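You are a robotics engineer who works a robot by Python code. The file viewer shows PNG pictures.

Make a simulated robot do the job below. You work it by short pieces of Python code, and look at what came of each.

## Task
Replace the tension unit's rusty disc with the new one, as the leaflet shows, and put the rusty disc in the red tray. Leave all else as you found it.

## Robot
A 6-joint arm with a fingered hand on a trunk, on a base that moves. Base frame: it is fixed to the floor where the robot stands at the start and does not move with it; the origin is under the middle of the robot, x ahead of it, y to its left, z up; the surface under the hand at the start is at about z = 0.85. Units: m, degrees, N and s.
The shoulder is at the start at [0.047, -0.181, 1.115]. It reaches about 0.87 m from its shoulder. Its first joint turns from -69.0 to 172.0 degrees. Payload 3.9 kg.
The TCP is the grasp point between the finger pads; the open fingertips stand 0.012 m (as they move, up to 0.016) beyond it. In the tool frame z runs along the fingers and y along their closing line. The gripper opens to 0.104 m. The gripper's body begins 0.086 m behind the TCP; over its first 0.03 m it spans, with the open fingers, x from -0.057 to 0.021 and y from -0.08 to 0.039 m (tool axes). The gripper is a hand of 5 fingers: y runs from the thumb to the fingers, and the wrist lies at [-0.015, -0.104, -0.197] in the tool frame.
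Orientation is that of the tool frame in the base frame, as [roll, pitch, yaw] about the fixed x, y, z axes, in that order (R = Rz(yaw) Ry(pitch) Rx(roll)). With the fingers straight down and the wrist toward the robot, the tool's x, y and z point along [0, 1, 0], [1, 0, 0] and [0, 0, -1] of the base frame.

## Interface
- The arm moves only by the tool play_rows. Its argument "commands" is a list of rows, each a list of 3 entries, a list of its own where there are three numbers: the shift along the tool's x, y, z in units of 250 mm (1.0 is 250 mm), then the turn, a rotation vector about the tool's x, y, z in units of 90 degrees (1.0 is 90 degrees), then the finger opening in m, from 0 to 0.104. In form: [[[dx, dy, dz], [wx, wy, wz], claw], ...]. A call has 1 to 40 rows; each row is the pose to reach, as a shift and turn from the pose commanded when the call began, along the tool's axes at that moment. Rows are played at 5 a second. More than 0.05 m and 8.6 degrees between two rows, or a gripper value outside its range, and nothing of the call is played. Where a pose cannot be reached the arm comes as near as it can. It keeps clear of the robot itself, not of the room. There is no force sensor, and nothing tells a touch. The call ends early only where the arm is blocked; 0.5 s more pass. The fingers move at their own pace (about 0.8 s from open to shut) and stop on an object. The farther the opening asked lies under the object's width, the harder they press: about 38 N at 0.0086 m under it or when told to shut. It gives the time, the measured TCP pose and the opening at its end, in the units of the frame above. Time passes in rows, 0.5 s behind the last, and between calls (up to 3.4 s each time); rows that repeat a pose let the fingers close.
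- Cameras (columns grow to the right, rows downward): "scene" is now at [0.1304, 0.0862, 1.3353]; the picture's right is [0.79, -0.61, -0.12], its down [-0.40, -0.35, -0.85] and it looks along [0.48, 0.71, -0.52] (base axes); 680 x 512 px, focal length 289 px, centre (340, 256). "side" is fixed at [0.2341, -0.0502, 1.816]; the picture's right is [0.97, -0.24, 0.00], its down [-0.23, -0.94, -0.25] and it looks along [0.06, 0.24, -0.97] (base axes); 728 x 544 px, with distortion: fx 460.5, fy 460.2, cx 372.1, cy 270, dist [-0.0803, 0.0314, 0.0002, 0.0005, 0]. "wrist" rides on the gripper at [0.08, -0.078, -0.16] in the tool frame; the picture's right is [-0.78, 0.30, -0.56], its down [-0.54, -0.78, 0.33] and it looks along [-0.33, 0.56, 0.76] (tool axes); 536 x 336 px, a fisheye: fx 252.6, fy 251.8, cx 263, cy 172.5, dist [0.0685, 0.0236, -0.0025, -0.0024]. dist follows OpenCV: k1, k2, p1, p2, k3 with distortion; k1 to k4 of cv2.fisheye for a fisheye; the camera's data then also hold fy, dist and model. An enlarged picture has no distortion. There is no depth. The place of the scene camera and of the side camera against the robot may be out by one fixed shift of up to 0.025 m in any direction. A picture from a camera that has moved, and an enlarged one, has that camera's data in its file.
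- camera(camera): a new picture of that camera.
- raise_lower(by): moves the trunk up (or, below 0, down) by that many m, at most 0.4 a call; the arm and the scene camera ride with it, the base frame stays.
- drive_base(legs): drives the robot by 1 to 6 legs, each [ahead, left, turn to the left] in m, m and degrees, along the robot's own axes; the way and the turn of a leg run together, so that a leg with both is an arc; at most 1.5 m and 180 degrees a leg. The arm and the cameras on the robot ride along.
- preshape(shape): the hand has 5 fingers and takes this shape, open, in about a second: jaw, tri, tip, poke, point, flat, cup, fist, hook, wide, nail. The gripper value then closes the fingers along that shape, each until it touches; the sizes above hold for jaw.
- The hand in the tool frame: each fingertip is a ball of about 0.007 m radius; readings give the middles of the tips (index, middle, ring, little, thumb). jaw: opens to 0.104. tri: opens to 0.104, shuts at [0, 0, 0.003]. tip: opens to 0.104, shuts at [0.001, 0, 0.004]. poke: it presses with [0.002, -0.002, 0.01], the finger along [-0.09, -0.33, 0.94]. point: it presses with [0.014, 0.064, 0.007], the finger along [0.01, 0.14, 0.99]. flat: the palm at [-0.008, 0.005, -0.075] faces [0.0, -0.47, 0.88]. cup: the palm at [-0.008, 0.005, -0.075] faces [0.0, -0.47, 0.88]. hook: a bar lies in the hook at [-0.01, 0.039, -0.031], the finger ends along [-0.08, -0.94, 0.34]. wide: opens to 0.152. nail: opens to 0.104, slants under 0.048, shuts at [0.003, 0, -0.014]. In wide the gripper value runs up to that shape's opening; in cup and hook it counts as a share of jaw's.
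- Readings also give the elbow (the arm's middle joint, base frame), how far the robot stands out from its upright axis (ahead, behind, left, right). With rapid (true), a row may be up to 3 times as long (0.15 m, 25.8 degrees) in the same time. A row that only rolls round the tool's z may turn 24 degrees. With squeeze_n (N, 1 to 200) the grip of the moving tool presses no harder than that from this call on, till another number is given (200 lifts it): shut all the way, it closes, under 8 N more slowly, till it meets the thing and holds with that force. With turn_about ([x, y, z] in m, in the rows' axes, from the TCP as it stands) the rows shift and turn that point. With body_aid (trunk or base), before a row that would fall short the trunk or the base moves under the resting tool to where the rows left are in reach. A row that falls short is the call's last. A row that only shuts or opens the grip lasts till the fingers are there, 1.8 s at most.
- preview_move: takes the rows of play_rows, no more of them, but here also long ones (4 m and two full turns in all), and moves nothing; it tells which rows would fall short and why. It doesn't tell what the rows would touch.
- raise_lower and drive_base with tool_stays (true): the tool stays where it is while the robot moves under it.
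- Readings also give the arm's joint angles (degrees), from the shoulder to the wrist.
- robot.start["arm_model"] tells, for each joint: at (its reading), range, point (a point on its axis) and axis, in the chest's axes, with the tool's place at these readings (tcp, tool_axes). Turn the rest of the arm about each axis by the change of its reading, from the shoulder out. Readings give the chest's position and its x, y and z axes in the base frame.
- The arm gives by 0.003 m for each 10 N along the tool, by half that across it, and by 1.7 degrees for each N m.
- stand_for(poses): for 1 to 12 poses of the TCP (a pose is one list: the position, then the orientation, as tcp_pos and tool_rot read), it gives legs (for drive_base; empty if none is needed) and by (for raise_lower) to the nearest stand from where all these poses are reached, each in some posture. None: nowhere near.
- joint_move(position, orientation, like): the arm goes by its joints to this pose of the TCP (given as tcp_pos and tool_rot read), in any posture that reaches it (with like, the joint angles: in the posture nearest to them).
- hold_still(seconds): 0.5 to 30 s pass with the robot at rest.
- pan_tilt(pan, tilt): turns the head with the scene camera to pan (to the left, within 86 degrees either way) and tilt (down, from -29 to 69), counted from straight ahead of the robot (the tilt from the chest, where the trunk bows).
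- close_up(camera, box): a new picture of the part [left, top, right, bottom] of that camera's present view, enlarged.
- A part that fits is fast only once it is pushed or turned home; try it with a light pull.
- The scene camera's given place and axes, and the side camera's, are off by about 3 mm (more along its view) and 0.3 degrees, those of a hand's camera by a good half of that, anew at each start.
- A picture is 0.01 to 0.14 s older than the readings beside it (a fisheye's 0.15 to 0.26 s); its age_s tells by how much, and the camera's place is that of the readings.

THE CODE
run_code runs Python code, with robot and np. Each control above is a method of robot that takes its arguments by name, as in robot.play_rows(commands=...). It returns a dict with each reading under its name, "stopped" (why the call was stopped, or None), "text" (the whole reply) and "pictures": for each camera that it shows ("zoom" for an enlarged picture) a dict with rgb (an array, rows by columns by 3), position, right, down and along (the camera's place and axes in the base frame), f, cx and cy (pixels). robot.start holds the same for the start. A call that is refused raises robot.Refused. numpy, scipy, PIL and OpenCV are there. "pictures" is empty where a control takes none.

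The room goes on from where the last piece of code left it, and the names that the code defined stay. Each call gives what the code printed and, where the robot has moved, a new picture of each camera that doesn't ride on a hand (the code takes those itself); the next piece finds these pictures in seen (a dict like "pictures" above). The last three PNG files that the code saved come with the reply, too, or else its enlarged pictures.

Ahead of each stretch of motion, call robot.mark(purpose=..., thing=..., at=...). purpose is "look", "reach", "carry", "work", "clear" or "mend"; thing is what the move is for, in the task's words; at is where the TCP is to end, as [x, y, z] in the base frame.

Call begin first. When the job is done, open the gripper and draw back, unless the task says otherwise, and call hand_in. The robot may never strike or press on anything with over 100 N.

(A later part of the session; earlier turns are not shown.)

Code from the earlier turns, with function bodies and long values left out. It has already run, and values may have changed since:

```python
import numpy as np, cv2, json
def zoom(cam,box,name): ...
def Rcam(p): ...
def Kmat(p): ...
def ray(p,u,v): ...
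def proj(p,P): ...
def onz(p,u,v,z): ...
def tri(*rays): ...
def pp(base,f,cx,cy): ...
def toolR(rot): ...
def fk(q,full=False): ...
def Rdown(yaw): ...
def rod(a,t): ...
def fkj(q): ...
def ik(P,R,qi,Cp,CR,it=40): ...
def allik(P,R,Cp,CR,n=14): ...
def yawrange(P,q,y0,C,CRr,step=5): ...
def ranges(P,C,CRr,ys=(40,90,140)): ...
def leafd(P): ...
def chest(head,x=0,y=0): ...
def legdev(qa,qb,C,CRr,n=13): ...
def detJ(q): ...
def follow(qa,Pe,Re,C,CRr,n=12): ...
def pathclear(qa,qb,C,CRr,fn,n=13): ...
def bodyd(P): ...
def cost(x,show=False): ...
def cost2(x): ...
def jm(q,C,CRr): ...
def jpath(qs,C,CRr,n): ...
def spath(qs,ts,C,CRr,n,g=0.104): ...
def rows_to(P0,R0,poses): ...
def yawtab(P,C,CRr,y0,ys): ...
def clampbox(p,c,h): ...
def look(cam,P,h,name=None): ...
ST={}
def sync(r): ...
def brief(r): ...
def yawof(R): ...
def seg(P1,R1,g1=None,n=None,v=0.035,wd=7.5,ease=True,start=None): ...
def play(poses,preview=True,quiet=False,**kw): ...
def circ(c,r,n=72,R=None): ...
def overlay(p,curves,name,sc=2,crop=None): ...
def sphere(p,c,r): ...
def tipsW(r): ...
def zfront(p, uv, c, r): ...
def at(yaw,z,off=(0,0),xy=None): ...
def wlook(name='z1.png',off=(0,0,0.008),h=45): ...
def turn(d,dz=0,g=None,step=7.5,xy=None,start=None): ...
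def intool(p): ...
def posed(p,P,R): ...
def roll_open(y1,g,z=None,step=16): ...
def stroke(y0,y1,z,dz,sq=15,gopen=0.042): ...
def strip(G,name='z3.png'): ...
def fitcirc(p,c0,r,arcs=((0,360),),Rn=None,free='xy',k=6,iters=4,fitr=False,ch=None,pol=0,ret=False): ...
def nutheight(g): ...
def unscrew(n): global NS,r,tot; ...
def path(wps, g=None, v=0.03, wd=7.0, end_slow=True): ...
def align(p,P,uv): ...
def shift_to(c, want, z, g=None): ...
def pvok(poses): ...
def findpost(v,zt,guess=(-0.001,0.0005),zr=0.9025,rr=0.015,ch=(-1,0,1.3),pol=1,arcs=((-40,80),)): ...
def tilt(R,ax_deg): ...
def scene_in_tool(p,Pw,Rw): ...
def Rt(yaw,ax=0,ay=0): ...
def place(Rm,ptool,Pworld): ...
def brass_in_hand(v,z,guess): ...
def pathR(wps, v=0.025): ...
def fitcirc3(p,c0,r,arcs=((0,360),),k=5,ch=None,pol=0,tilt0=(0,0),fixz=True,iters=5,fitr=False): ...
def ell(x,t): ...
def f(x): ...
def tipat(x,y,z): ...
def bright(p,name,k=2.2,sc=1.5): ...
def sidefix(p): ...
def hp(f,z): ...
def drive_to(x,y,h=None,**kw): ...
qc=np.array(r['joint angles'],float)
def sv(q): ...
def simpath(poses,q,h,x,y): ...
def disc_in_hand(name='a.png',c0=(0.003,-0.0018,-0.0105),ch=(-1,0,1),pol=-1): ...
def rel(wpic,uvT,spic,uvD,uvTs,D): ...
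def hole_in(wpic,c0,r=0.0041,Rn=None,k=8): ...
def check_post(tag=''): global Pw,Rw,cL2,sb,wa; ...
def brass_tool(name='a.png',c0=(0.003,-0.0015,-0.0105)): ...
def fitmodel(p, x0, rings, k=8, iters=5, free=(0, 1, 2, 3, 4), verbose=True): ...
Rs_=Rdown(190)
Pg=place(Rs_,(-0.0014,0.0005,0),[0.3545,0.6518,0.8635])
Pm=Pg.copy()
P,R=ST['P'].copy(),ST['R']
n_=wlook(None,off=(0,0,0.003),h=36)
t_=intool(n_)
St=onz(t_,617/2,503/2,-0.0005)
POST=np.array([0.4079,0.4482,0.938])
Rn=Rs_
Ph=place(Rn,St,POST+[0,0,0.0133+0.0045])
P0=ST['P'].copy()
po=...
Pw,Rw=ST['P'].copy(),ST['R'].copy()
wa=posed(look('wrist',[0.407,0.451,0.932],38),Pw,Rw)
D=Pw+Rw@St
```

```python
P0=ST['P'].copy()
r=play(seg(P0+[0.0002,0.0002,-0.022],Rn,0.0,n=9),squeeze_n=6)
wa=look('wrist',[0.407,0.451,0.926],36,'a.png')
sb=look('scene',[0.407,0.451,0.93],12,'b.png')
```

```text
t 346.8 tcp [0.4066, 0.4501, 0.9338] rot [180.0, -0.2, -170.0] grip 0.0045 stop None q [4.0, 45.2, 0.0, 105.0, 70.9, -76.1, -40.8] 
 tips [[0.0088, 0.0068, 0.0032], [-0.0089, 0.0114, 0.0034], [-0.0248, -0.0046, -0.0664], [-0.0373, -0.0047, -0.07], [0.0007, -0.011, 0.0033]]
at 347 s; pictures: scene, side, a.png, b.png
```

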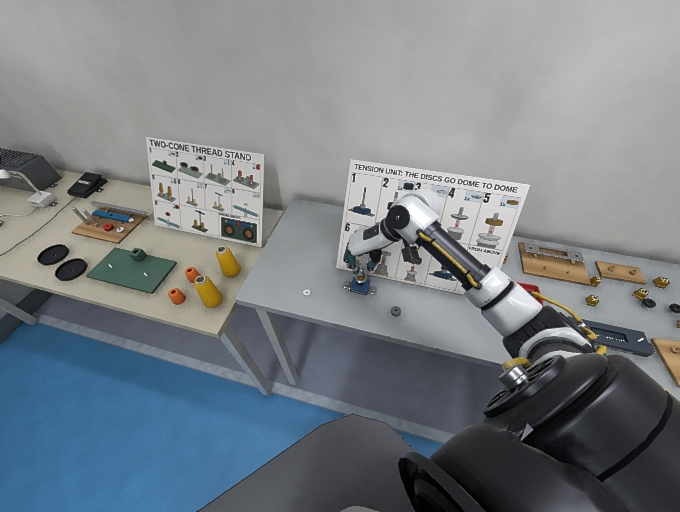

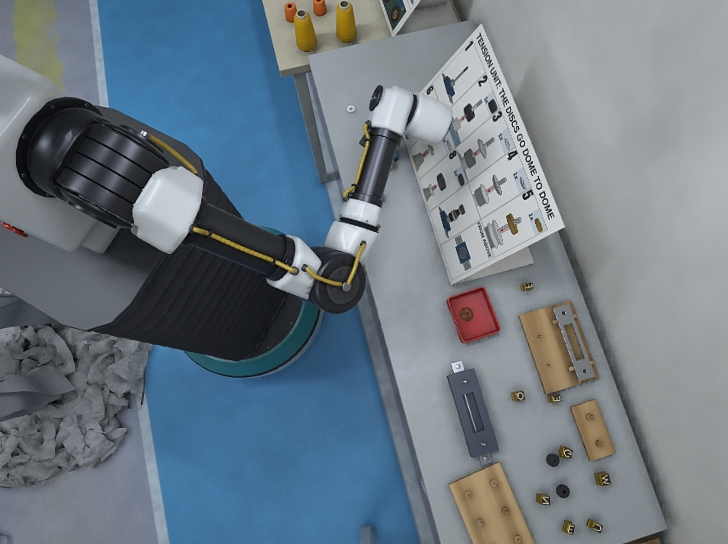

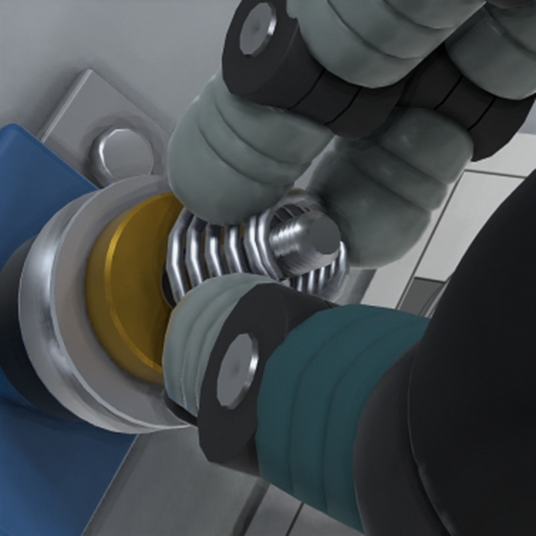

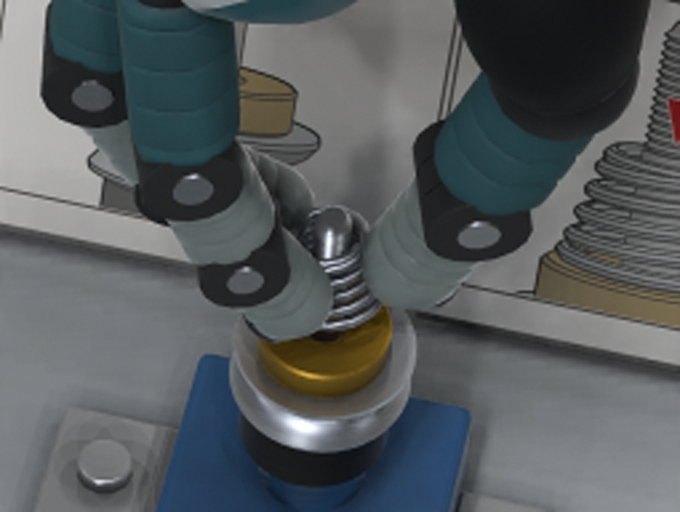

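```python
P0=ST['P']+[0,0.0002,-0.0105]
po=seg(P0,Rn,0.0,n=4)+[(P0,Rn,0.033)]
play(po,quiet=True,squeeze_n=6)
sb=look('scene',[0.407,0.451,0.93],12,'c.png')
robot.mark(purpose='clear',thing='spring',at=[0.392,0.50,0.96])
r=play(pathR([(P0+[0,0,0.010],Rn,0.034),(P0+[0,0,0.034],Rn,0.036),(np.array([0.390,0.50,0.962]),Rdown(188),0.05)],v=0.03),quiet=True)
robot.mark(purpose='reach',thing='white washer',at=[0.354,0.585,0.844])
r=robot.preshape(shape='nail');ST['g']=0.104;ST['r']=r
Rw_=Rdown(186);Pw_=place(Rw_,(0.003,-0.0015,0),[0.352,0.5835,0.866])
r=play(pathR([(Pw_+[0.008,-0.016,0.045],Rw_,0.05),(Pw_+[0,0,0.012],Rw_,0.032),(Pw_,Rw_,0.031)],v=0.035))
Pw,Rw=ST['P'].copy(),ST['R'].copy()
ww_=posed(look('wrist',[0.352,0.586,0.854],28),Pw,Rw)
c0=np.array([0.352,0.5835,0.8541])
cw2,_,e=fitcirc(ww_,c0,0.0095,ch=(1,1,1),pol=-1,k=40,free='xy',arcs=((-40,120),));print(cw2,e)
overlay(ww_,[circ(cw2,0.0095),circ(cw2,0.0041,24),circ(cw2-[0,0,0.0033],0.0095)],'a.png')
sb=look('side',[0.407,0.451,0.92],14,'b.png')
```

```text
t 354.7 tcp [0.3535, 0.589, 0.8649] rot [-180.0, 0.1, -174.0] grip 0.0317 stop None q [15.4, 10.6, 0.0, 92.4, 37.0, -81.5, -45.2] 
 tips [[0.0024, 0.0217, -0.0138], [-0.0087, -0.0036, -0.0485], [-0.0247, -0.0067, -0.0559], [-0.0358, -0.0078, -0.0612], [0.002, -0.0241, -0.0148]]
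[0.3525 0.5833 0.8541] 0.29964262784286677
at 355 s; pictures: scene, side, c.png, a.png, b.png
```

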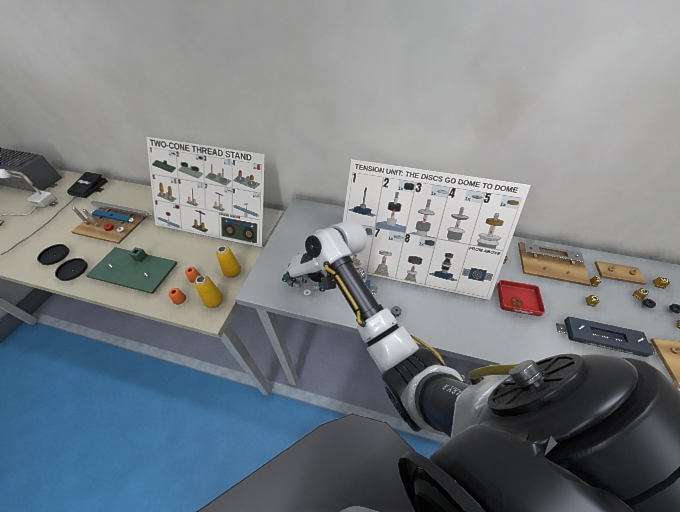

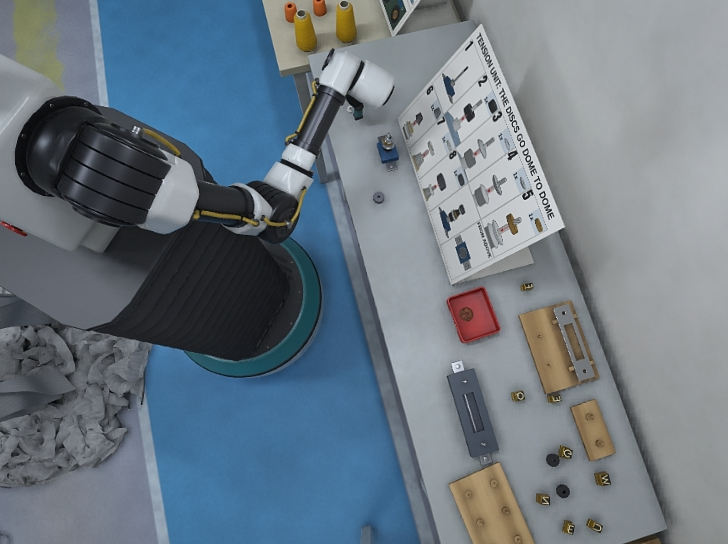

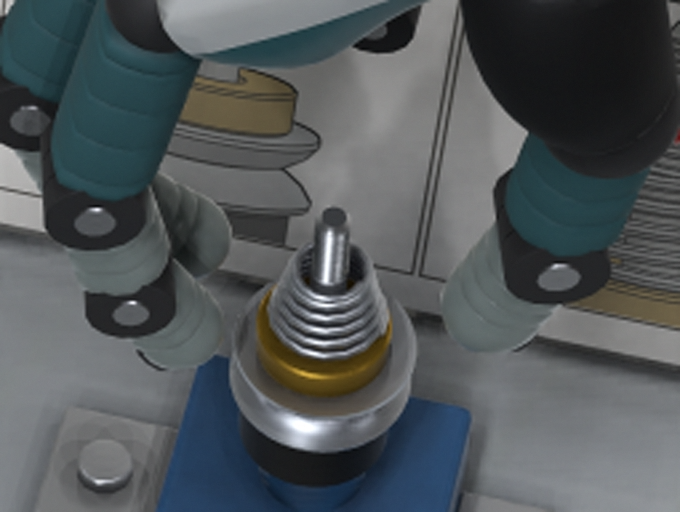

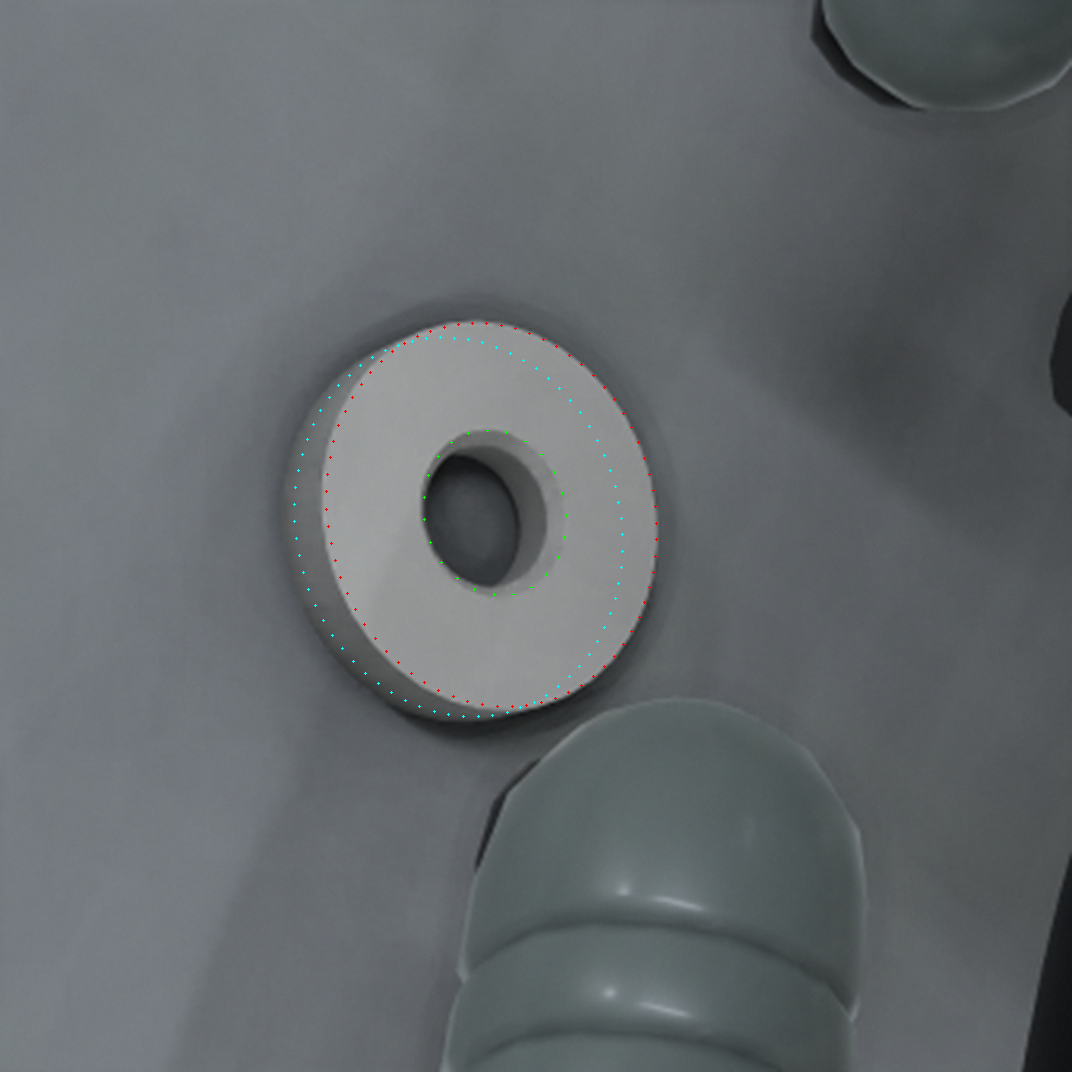

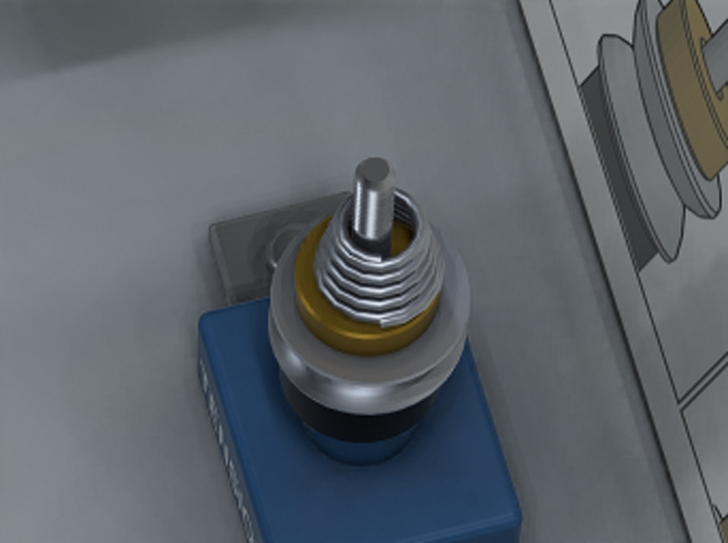

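```python
Pg=place(Rw_,(0.003,-0.002,0),[0.352,0.5826,0.8440]);print(Pg)
r=play(seg(Pg,Rw_,0.031,n=5))
WH=[(9.5,0.0,((-180,180),),(1,1,1),-1),(4.1,0,((-60,40),),(1,1,1),1)]
nw=wlook(None,off=(0.002,0,-0.01),h=34);t_=intool(nw)
x,e,cv=fitmodel(t_,[3,-2,-10,0,0],WH,k=25,free=(0,1,2));print(x.round(2),e);overlay(t_,cv,'a.png')
```

```text
[0.3548 0.5849 0.844 ]
t 356.1 tcp [0.3554, 0.5877, 0.8429] rot [179.9, 0.1, -174.0] grip 0.0314 stop None q [15.1, 10.2, 0.0, 89.0, 37.0, -78.5, -47.5] 
 tips [[0.0022, 0.023, -0.0141], [-0.0086, -0.003, -0.0471], [-0.0245, -0.0078, -0.0552], [-0.0358, -0.0078, -0.0612], [0.0023, -0.0229, -0.0156]]
[  3.88  -2.54 -10.57   0.     0.  ] 0.25
at 356 s; pictures: scene, side, a.png
```

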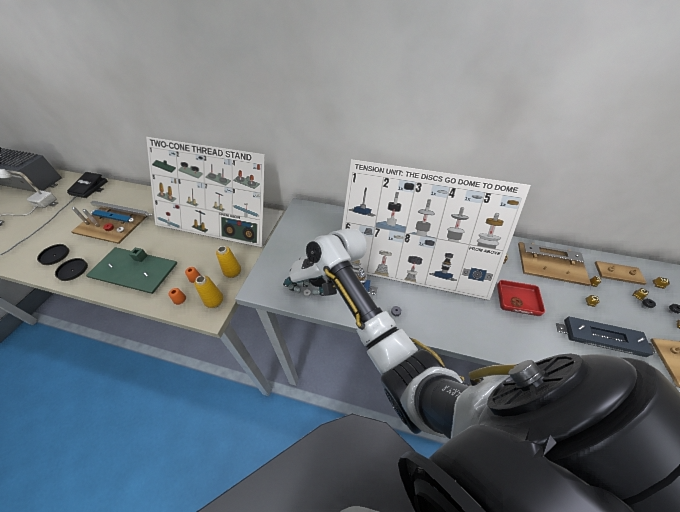

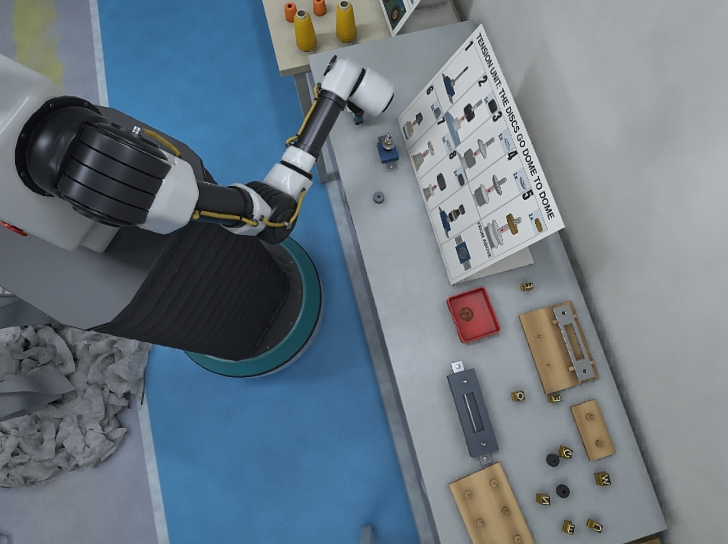

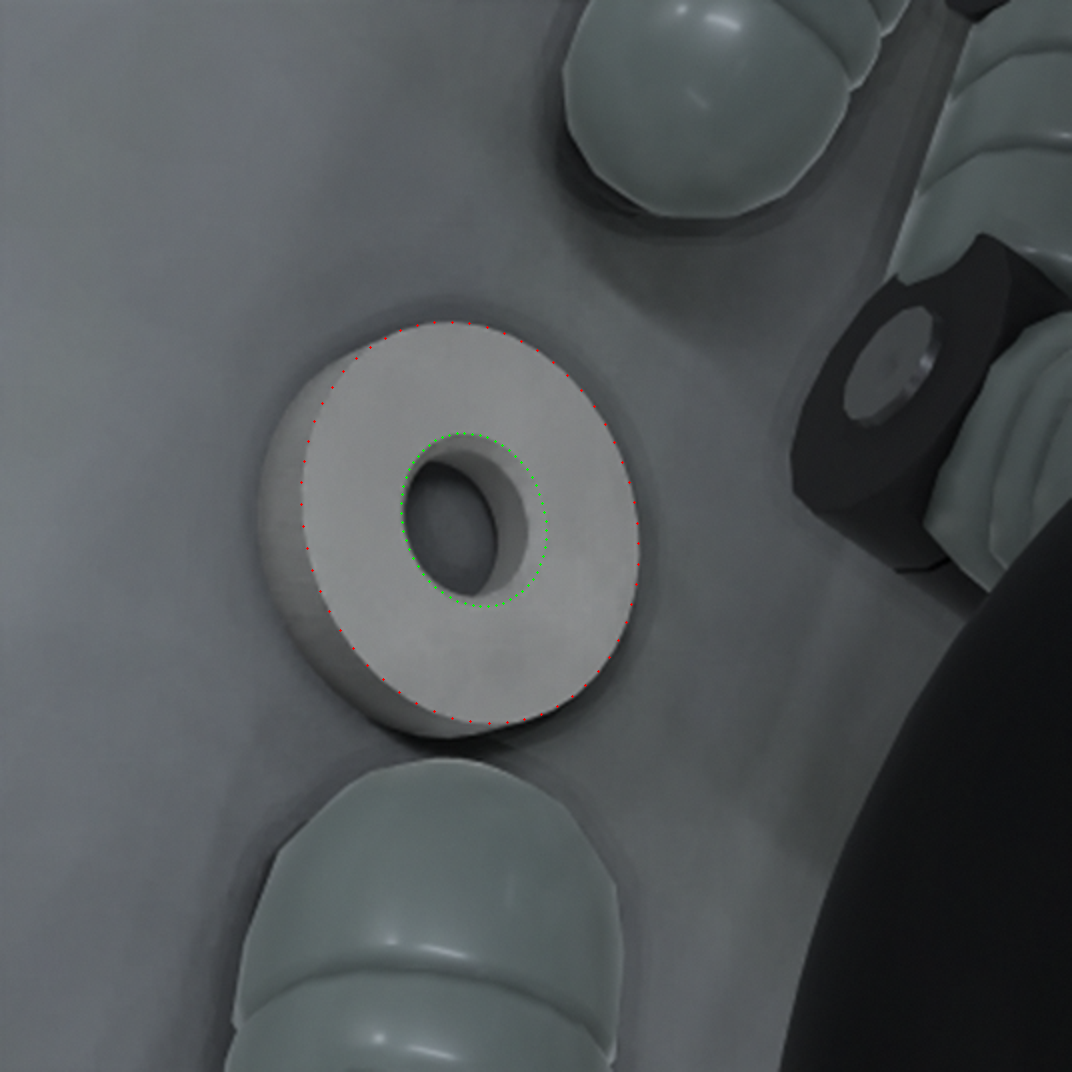

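```python
P,R=ST['P'].copy(),ST['R']
r=play([(P,R,0.0)]*8,squeeze_n=5)
robot.mark(purpose='carry',thing='white washer',at=[0.411,0.450,0.918])
r=play(seg(P+[0,0,0.012],R,0.0,n=4),squeeze_n=5)
nw=wlook('b.png',off=(0.002,0,-0.01),h=34);t_=intool(nw)
WH2=[(9.5,0.0,((-55,50),(135,230)),(1,1,1),-1),(4.1,0,((-60,40),),(1,1,1),1)]
x,e,cv=fitmodel(t_,[3.8,-1.5,-10.3,0,0],WH2,k=18);print(x.round(2),e);overlay(t_,cv,'a.png')
```

```text
t 358.7 tcp [0.3545, 0.5874, 0.8439] rot [179.9, 0.2, -174.1] grip 0.0117 stop None q [15.1, 10.2, 0.0, 89.1, 37.0, -78.6, -47.3] 
 tips [[0.0033, 0.0136, -0.0131], [-0.0094, -0.0018, -0.0571], [-0.0258, -0.0061, -0.0633], [-0.0367, -0.006, -0.0692], [0.003, -0.015, -0.0153]]
t 359.8 tcp [0.354, 0.589, 0.8562] rot [-180.0, 0.2, -174.1] grip 0.0114 stop None q [15.2, 10.4, 0.0, 91.0, 37.0, -80.2, -46.1] 
 tips [[0.0033, 0.0136, -0.0131], [-0.0094, -0.0018, -0.0571], [-0.0258, -0.0061, -0.0633], [-0.0367, -0.006, -0.0692], [0.003, -0.015, -0.0153]]
[  4.5   -2.24 -11.67  -0.24   0.45] 0.51
at 360 s; pictures: scene, side, b.png, a.png
```

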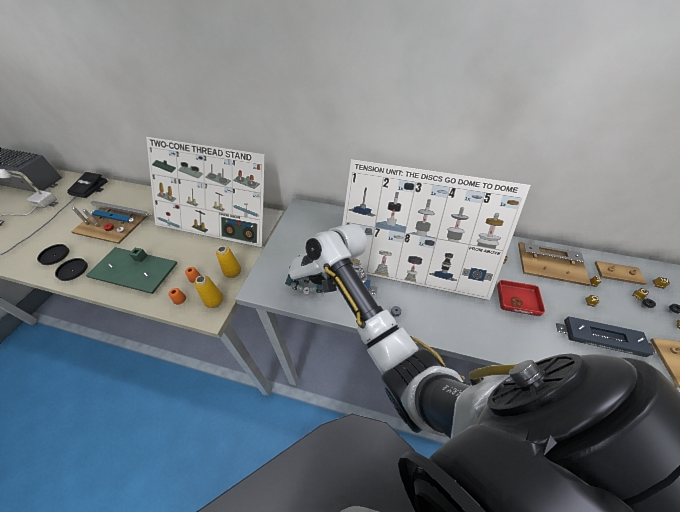

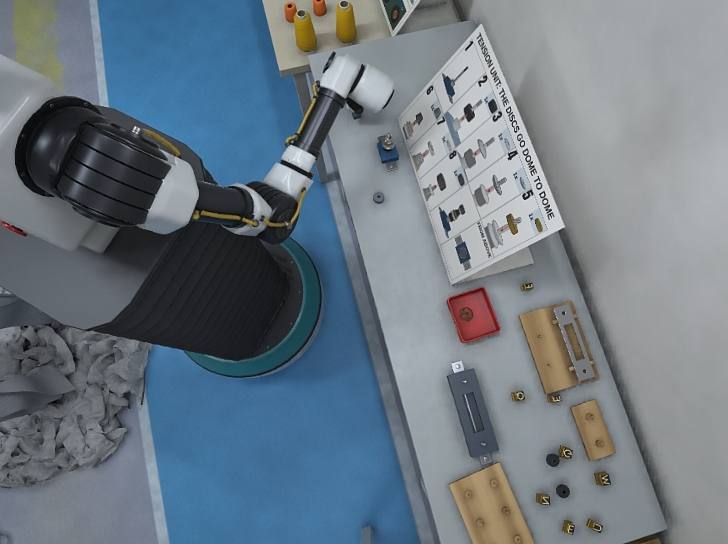

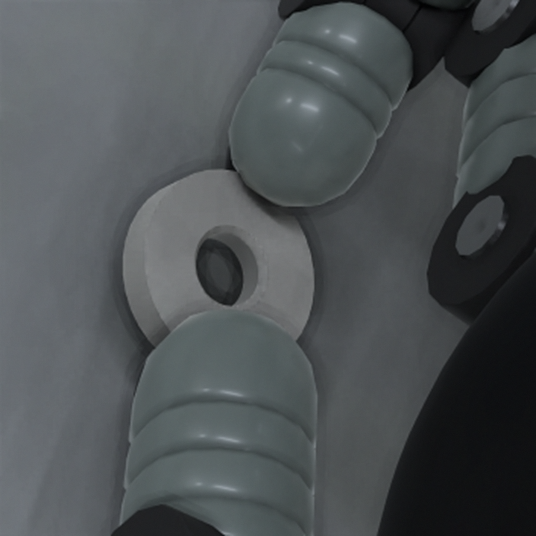

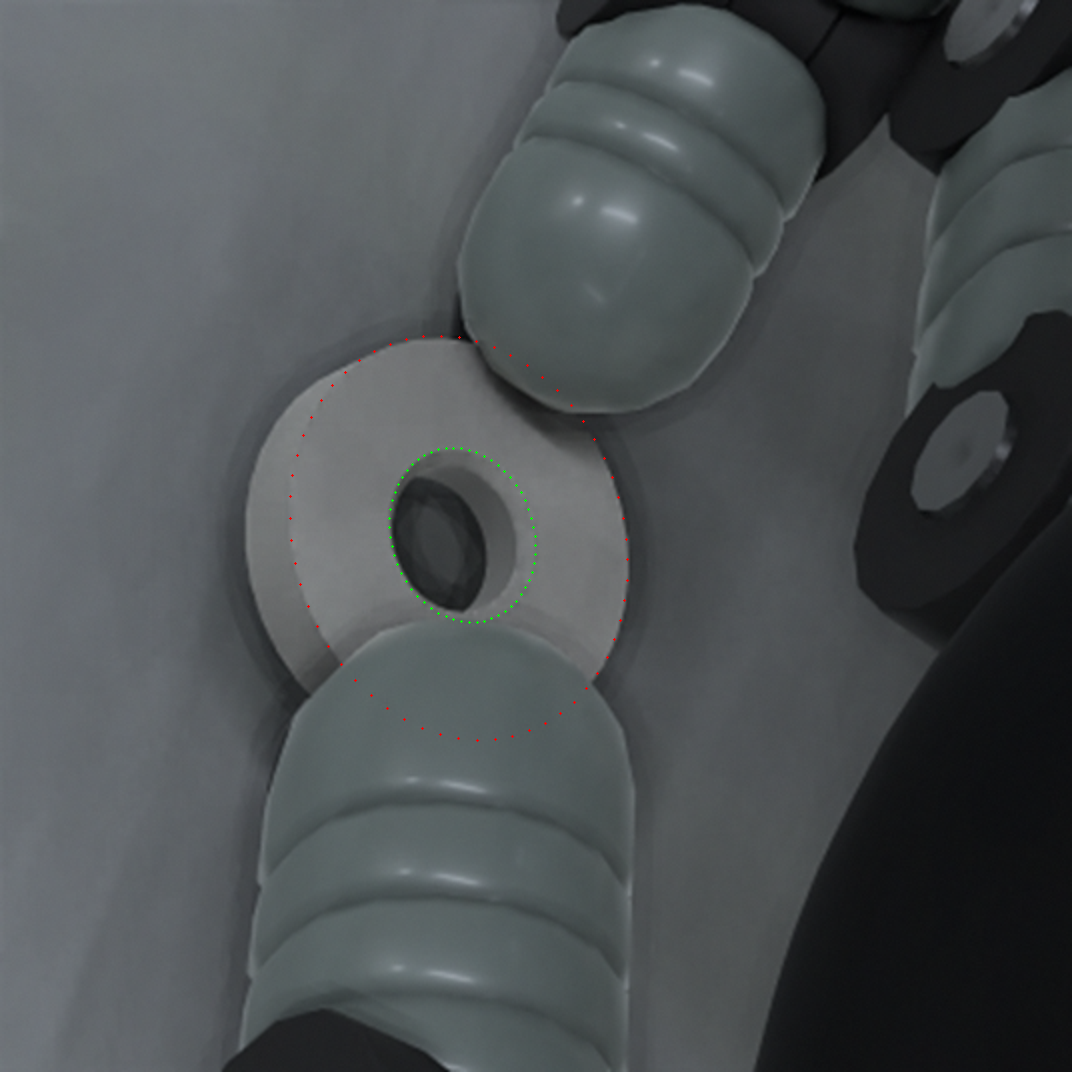

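```python
Wt=onz(t_,*proj(t_,x[:3]/1000),-0.0103);print(Wt*1000)
Rn=Rw_
Ph=place(Rn,Wt,POST+[0,0,0.004+0.0035]);print(Ph)
P0=ST['P'].copy()
po=pathR([(P0+[0.004,-0.006,0.035],Rn,0.0),(Ph+[-0.022,0.06,0.012],Rn,0.0),(Ph+[-0.001,0.005,0.018],Rn,0.0),(Ph+[0,0,0.008],Rn,0.0),(Ph,Rn,0.0)],v=0.028)
r=play(po,squeeze_n=5)
Pw,Rw=ST['P'].copy(),ST['R'].copy()
wa=posed(look('wrist',[0.407,0.451,0.930],36),Pw,Rw)
D=Pw+Rw@Wt
overlay(wa,[circ(POST-[0,0,0.0282],0.011),circ(POST,0.0021,24),circ(POST-[0,0,0.001],0.003,24),circ(D,0.0041,24),circ(D,0.0095,40)],'a.png')
sb=look('scene',[0.407,0.451,0.93],12,'b.png')
```

```text
[  3.801   -1.5394 -10.3   ]
[0.4115 0.4501 0.9352]
t 363.3 tcp [0.4107, 0.4539, 0.9364] rot [-179.9, -0.3, -174.1] grip 0.0113 stop None q [3.9, 44.7, 0.0, 105.7, 68.1, -74.8, -36.4] 
 tips [[0.0033, 0.0136, -0.0131], [-0.0094, -0.0018, -0.0571], [-0.0258, -0.0061, -0.0633], [-0.0367, -0.006, -0.0692], [0.003, -0.015, -0.0153]]
at 363 s; pictures: scene, side, a.png, b.png
```

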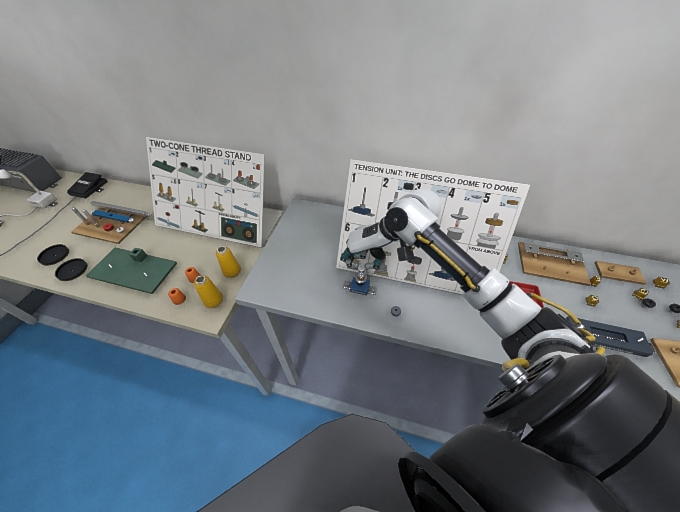

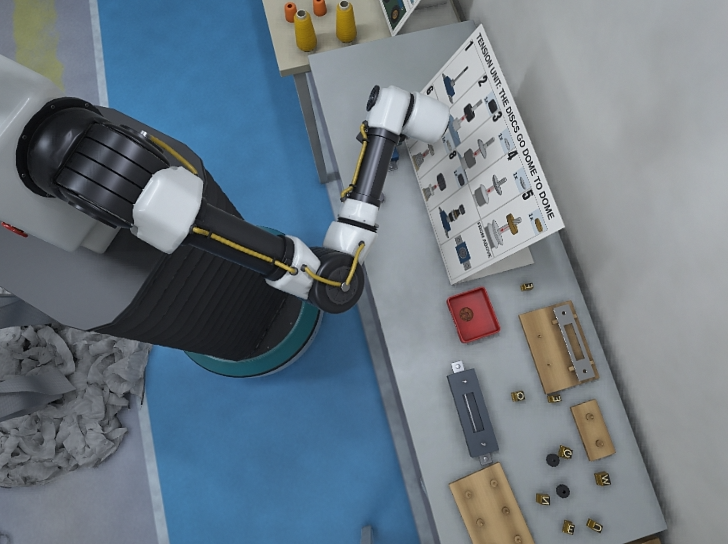

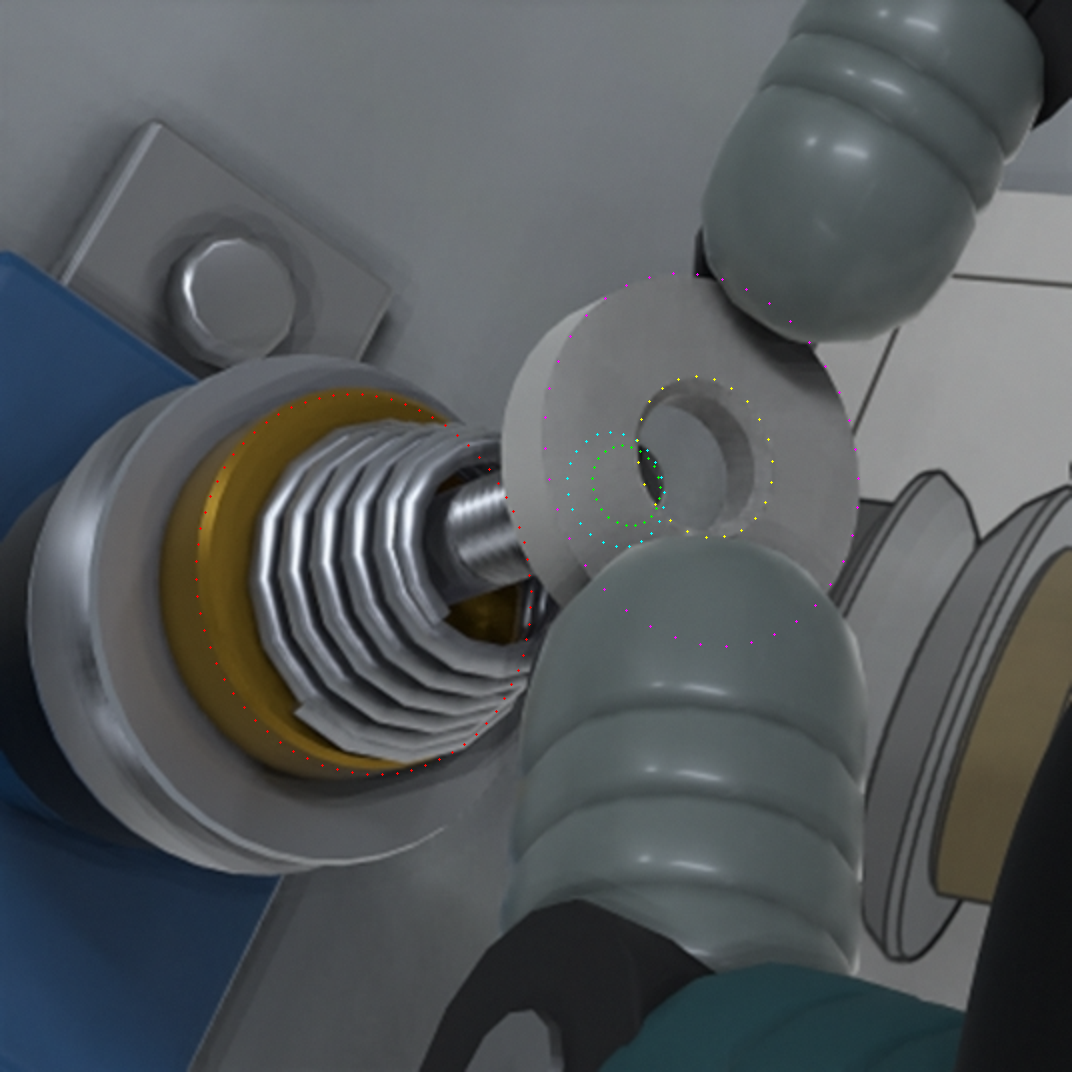

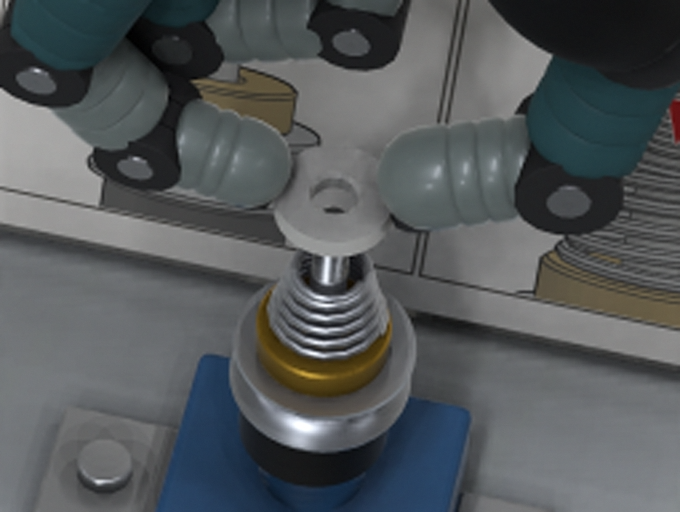

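```python
P0=ST['P'].copy()
r=play(seg(P0+[0,-0.0002,-0.0158],Rn,0.0,n=9),squeeze_n=5)
wa=look('wrist',[0.407,0.451,0.926],36,'a.png')
sb=look('scene',[0.407,0.451,0.93],12,'b.png')
nsd=look('scene',[0.358,0.341,0.86],12,'c.png')
```

```text
t 365.5 tcp [0.4111, 0.4519, 0.9208] rot [-179.9, -0.3, -174.1] grip 0.011 stop None q [3.6, 42.9, 0.0, 103.8, 67.0, -74.3, -38.5] 
 tips [[0.0027, 0.012, -0.0132], [-0.0094, -0.0018, -0.0571], [-0.0251, -0.005, -0.064], [-0.0367, -0.006, -0.0692], [0.0044, -0.0164, -0.0139]]
at 365 s; pictures: scene, side, a.png, b.png, c.png
```

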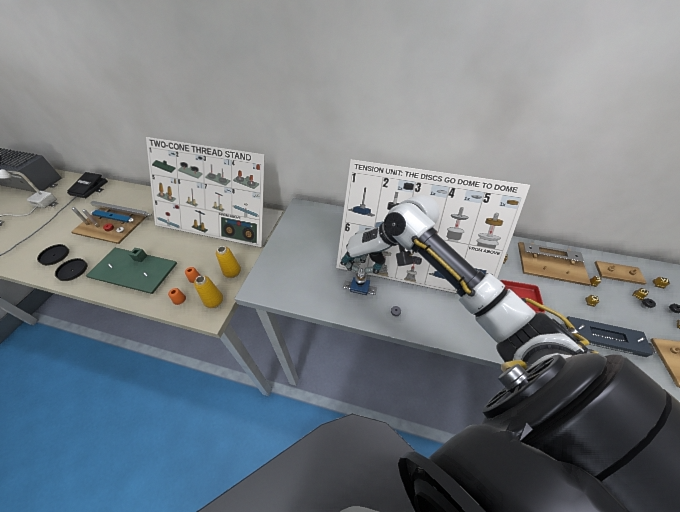

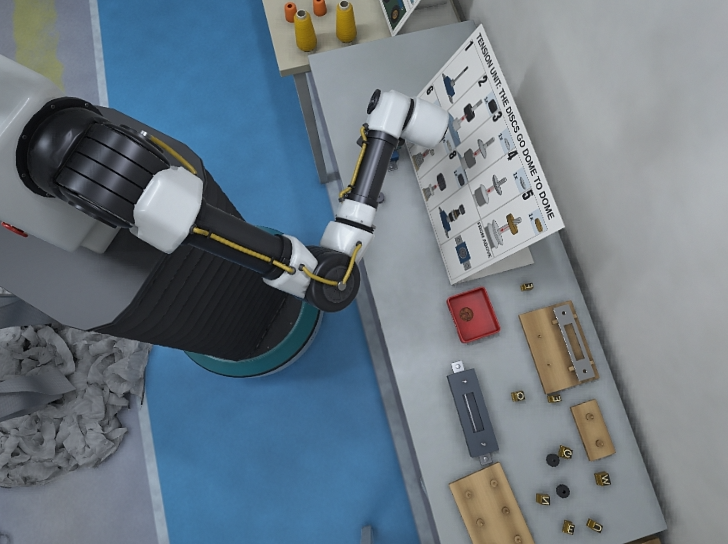

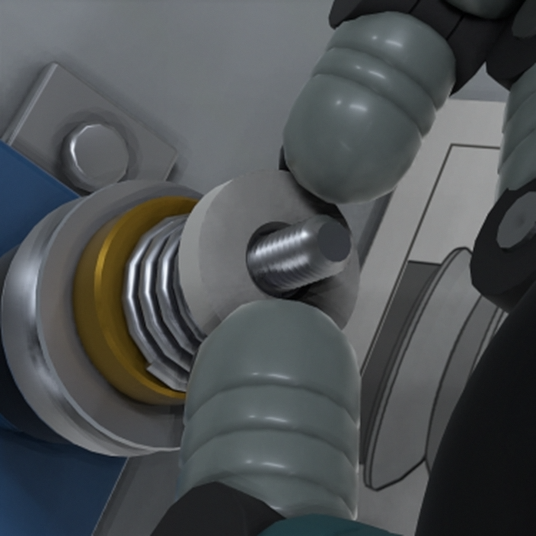

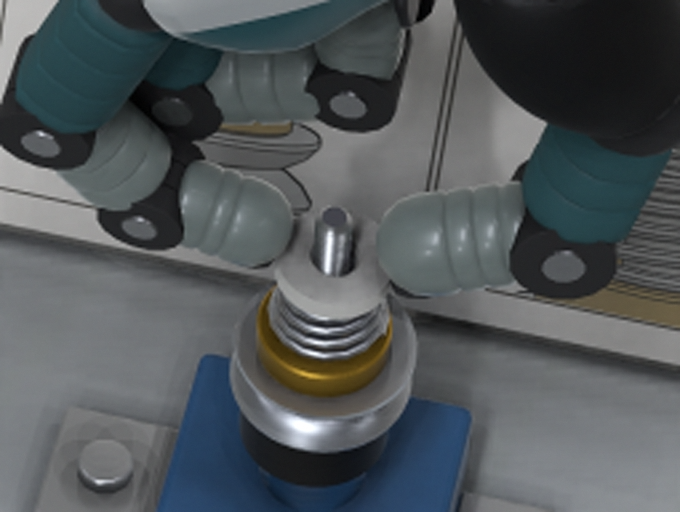

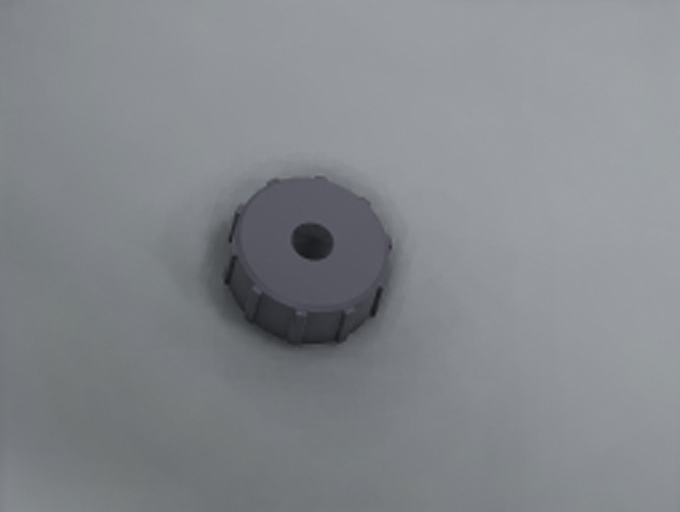

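```python
duv=np.array([334,218.])-proj(sb,POST);print(duv)
ns=dict(nsd);ns['cx']+=duv[0];ns['cy']+=duv[1]
NT=onz(ns,313,241,0.8625+0.0012);print('nut',NT)
P0=ST['P']+[0,0,-0.0005]
play([(P0,Rn,0.032)],quiet=True,squeeze_n=5)
sb=look('scene',[0.407,0.451,0.93],12,'c.png')
robot.mark(purpose='clear',thing='white washer',at=[0.395,0.42,0.963])
r=play(pathR([(P0+[0,0,0.008],Rn,0.033),(P0+[0,0,0.028],Rn,0.036),(np.array([0.392,0.415,0.964]),Rdown(187),0.046)],v=0.03),quiet=True)
robot.mark(purpose='reach',thing='thumb nut',at=[float(NT[0]),float(NT[1]),0.8635])
r=robot.preshape(shape='tri');ST['g']=0.104;ST['r']=r
Rk=Rdown(188);Pk=place(Rk,(-0.0015,0.0005,0),[NT[0],NT[1],0.890])
r=play(pathR([(Pk+[0.010,0.018,0.058],Rk,0.062),(Pk+[0,0,0.016],Rk,0.043),(Pk,Rk,0.042)],v=0.035))
Pw,Rw=ST['P'].copy(),ST['R'].copy()
wk=posed(look('wrist',NT+[0,0.003,0],32),Pw,Rw)
overlay(wk,[circ(NT,0.012),circ(NT,0.0033,24),circ(NT-[0,0,0.012],0.012)],'a.png')
sb2=look('scene',NT+[0,0,0.01],14,'b.png')
```

```text
[-30.1689  -2.4202]
nut [0.3586 0.3407 0.8637]
would fall short: row 2, 3, 4, 5, 6, 7 (row 2: the arm can't take that pose from this posture; short by 0.009 m and 0.0 degrees; another posture of the arm reaches the last pose; with body_aid the robot looks for a place from which the rows are in reach)
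fingertips at the last pose, as now bent (base frame): [[0.34, 0.399, 0.886], [0.357, 0.399, 0.886], [0.382, 0.34, 0.946], [0.393, 0.341, 0.952], [0.363, 0.286, 0.888]]
Traceback (most recent call last):
  File "code156", line 12, in <module>
    r=play(pathR([(Pk+[0.010,0.018,0.058],Rk,0.062),(Pk+[0,0,0.016],Rk,0.043),(Pk,Rk,0.042)],v=0.035))
  File "code30", line 26, in play
    if 'every row is in reach' not in t: print(t);raise RuntimeError('preview')
                                                  ^^^^^^^^^^^^^^^^^^^^^^^^^^^^^
RuntimeError: preview
at 370 s; pictures: scene, side, c.png
```

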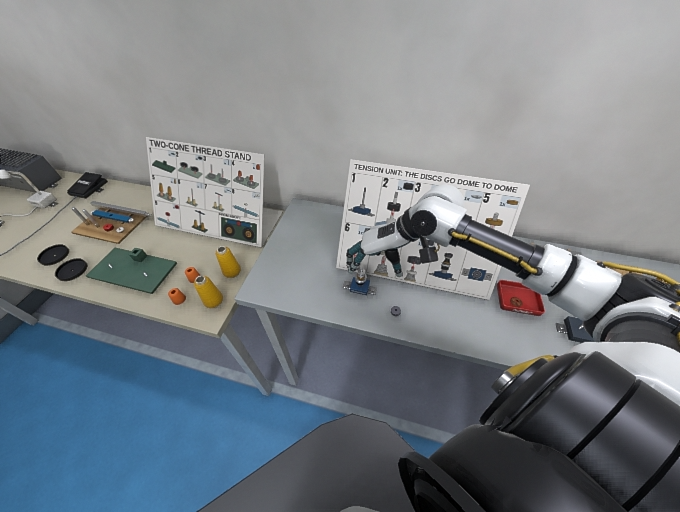

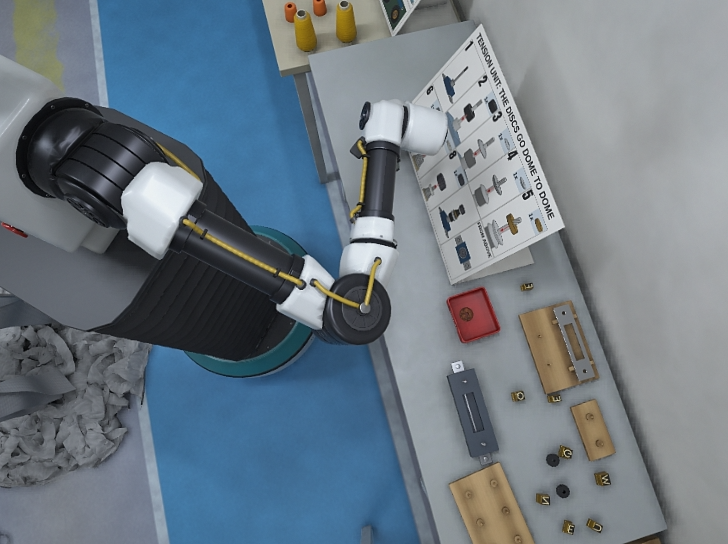

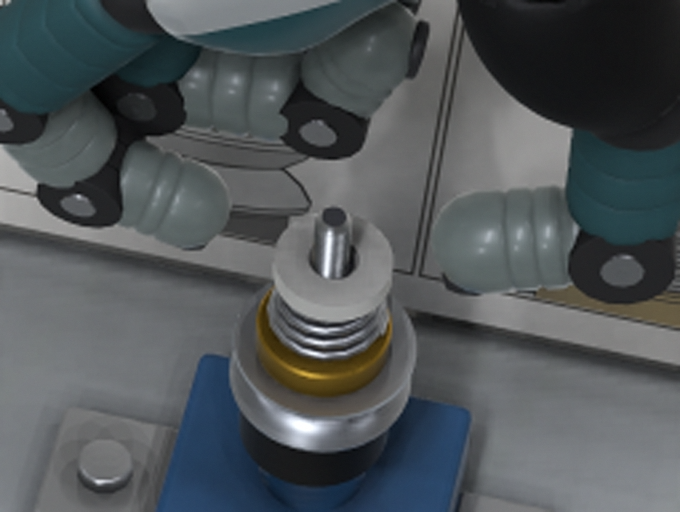

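```python
def okp(po):
    t=robot.preview_move(commands=rows_to(ST['P'],ST['R'],po))['text']
    return 'OK' if 'every row is in reach' in t else t[:70]
qc=np.array(ST['r']['joint angles']);print(qc,ST['P'],ST['r']['joints allow a turn about the tool\'s z of'])
for psi in (188,178,168,155):
    Rk=Rdown(psi);Pk=place(Rk,(-0.0015,0.0005,0),[NT[0],NT[1],0.890]);Pg=Pk.copy();Pg[2]=0.8635
    for mid in ([0.362,0.395,0.935],[0.355,0.385,0.925],[0.350,0.40,0.935]):
        po=path([(np.array(mid),(187+psi)/2,0.06),(Pk+[0,0.003,0.008],psi,0.043),(Pg,psi,0.042)],v=0.035)
        print(psi,mid,okp(po),simpath(po,qc,48.1,-0.1349,0.3646))
```

```text
Traceback (most recent call last):
  File "code157", line 4, in <module>
    qc=np.array(ST['r']['joint angles']);print(qc,ST['P'],ST['r']['joints allow a turn about the tool\'s z of'])
                                                          ~~~~~~~^^^^^^^^^^^^^^^^^^^^^^^^^^^^^^^^^^^^^^^^^^^^^^
KeyError: "joints allow a turn about the tool's z of"
at 370 s; pictures: none, as the robot has not moved
```

```python
print(qc,ST['P'])
for psi in (188,178,168,155):
    Rk=Rdown(psi);Pk=place(Rk,(-0.0015,0.0005,0),[NT[0],NT[1],0.890]);Pg=Pk.copy();Pg[2]=0.8635
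    for mid in ([0.362,0.395,0.935],[0.355,0.385,0.925],[0.350,0.40,0.935]):
        po=path([(np.array(mid),(187+psi)/2,0.06),(Pk+[0,0.003,0.008],psi,0.043),(Pg,psi,0.042)],v=0.035)
        print(psi,mid,okp(po),simpath(po,qc,48.1,-0.1349,0.3646))
```

```text
[ -9.1  64.2   0.  115.2  80.4 -59.6 -30.7] [0.392 0.415 0.964]
188 [0.362, 0.395, 0.935] would fall short: row 5 (row 5: the arm can't take that pose from this (np.float64(0.022), np.float64(34.9), np.float64(0.0001), array([-29.,  68.,   0., 110.,  87., -40., -47.]))
188 [0.355, 0.385, 0.925] OK (np.float64(0.021), np.float64(34.5), np.float64(0.0001), array([-29.,  68.,   0., 110.,  87., -40., -47.]))
188 [0.35, 0.4, 0.935] would fall short: row 5 (row 5: the arm can't take that pose from this (np.float64(0.023), np.float64(56.9), np.float64(0.0783), array([-66., 107.,   0., 108.,  55.,  13.,   6.]))
178 [0.362, 0.395, 0.935] would fall short: row 4, 5, 6 (row 4: the arm can't take that pose fro (np.float64(0.017), np.float64(85.5), np.float64(0.1793), array([-64., 111.,   0., 113., 106.,  12., -32.]))
178 [0.355, 0.385, 0.925] would fall short: row 4, 5, 6 (row 4: the arm can't take that pose fro (np.float64(0.023), np.float64(85.6), np.float64(0.1619), array([-64., 111.,   0., 113., 106.,  12., -32.]))
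178 [0.35, 0.4, 0.935] would fall short: row 4, 5, 6 (row 4: the arm can't take that pose fro (np.float64(0.022), np.float64(87.1), np.float64(0.1895), array([-64., 111.,   0., 113., 106.,  12., -32.]))
168 [0.362, 0.395, 0.935] would fall short: row 4, 5, 6 (row 4: the arm can't take that pose fro (np.float64(0.015), np.float64(145.3), np.float64(0.2525), array([-33.,  66.,   0.,  93., -81.,  28., 127.]))
168 [0.355, 0.385, 0.925] would fall short: row 4, 5, 6 (row 4: the arm can't take that pose fro (np.float64(0.014), np.float64(118.4), np.float64(0.0714), array([-38.,  67.,   0., 116.,  58., -28.,  -7.]))
168 [0.35, 0.4, 0.935] would fall short: row 4, 5, 6 (row 4: the arm can't take that pose fro (np.float64(0.059), np.float64(142.2), np.float64(0.1129), array([-33.,  66.,   0.,  93., -81.,  28., 127.]))
155 [0.362, 0.395, 0.935] would fall short: row 5, 6, 7 (row 5: the arm can't take that pose fro (np.float64(0.002), np.float64(141.2), np.float64(0.1873), array([-66., 109.,   0.,  97., -82., -17., 172.]))
155 [0.355, 0.385, 0.925] would fall short: row 4, 5, 6, 7 (row 4: the arm can't take that pose  (np.float64(0.007), np.float64(109.5), np.float64(0.3752), array([-36.,  71.,   0.,  97., -99.,  20., 159.]))
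155 [0.35, 0.4, 0.935] would fall short: row 5, 6, 7 (row 5: the arm can't take that pose fro (np.float64(0.002), np.float64(142.4), np.float64(0.2028), array([-66., 109.,   0.,  97., -82., -17., 172.]))
at 370 s; pictures: scene, side
```

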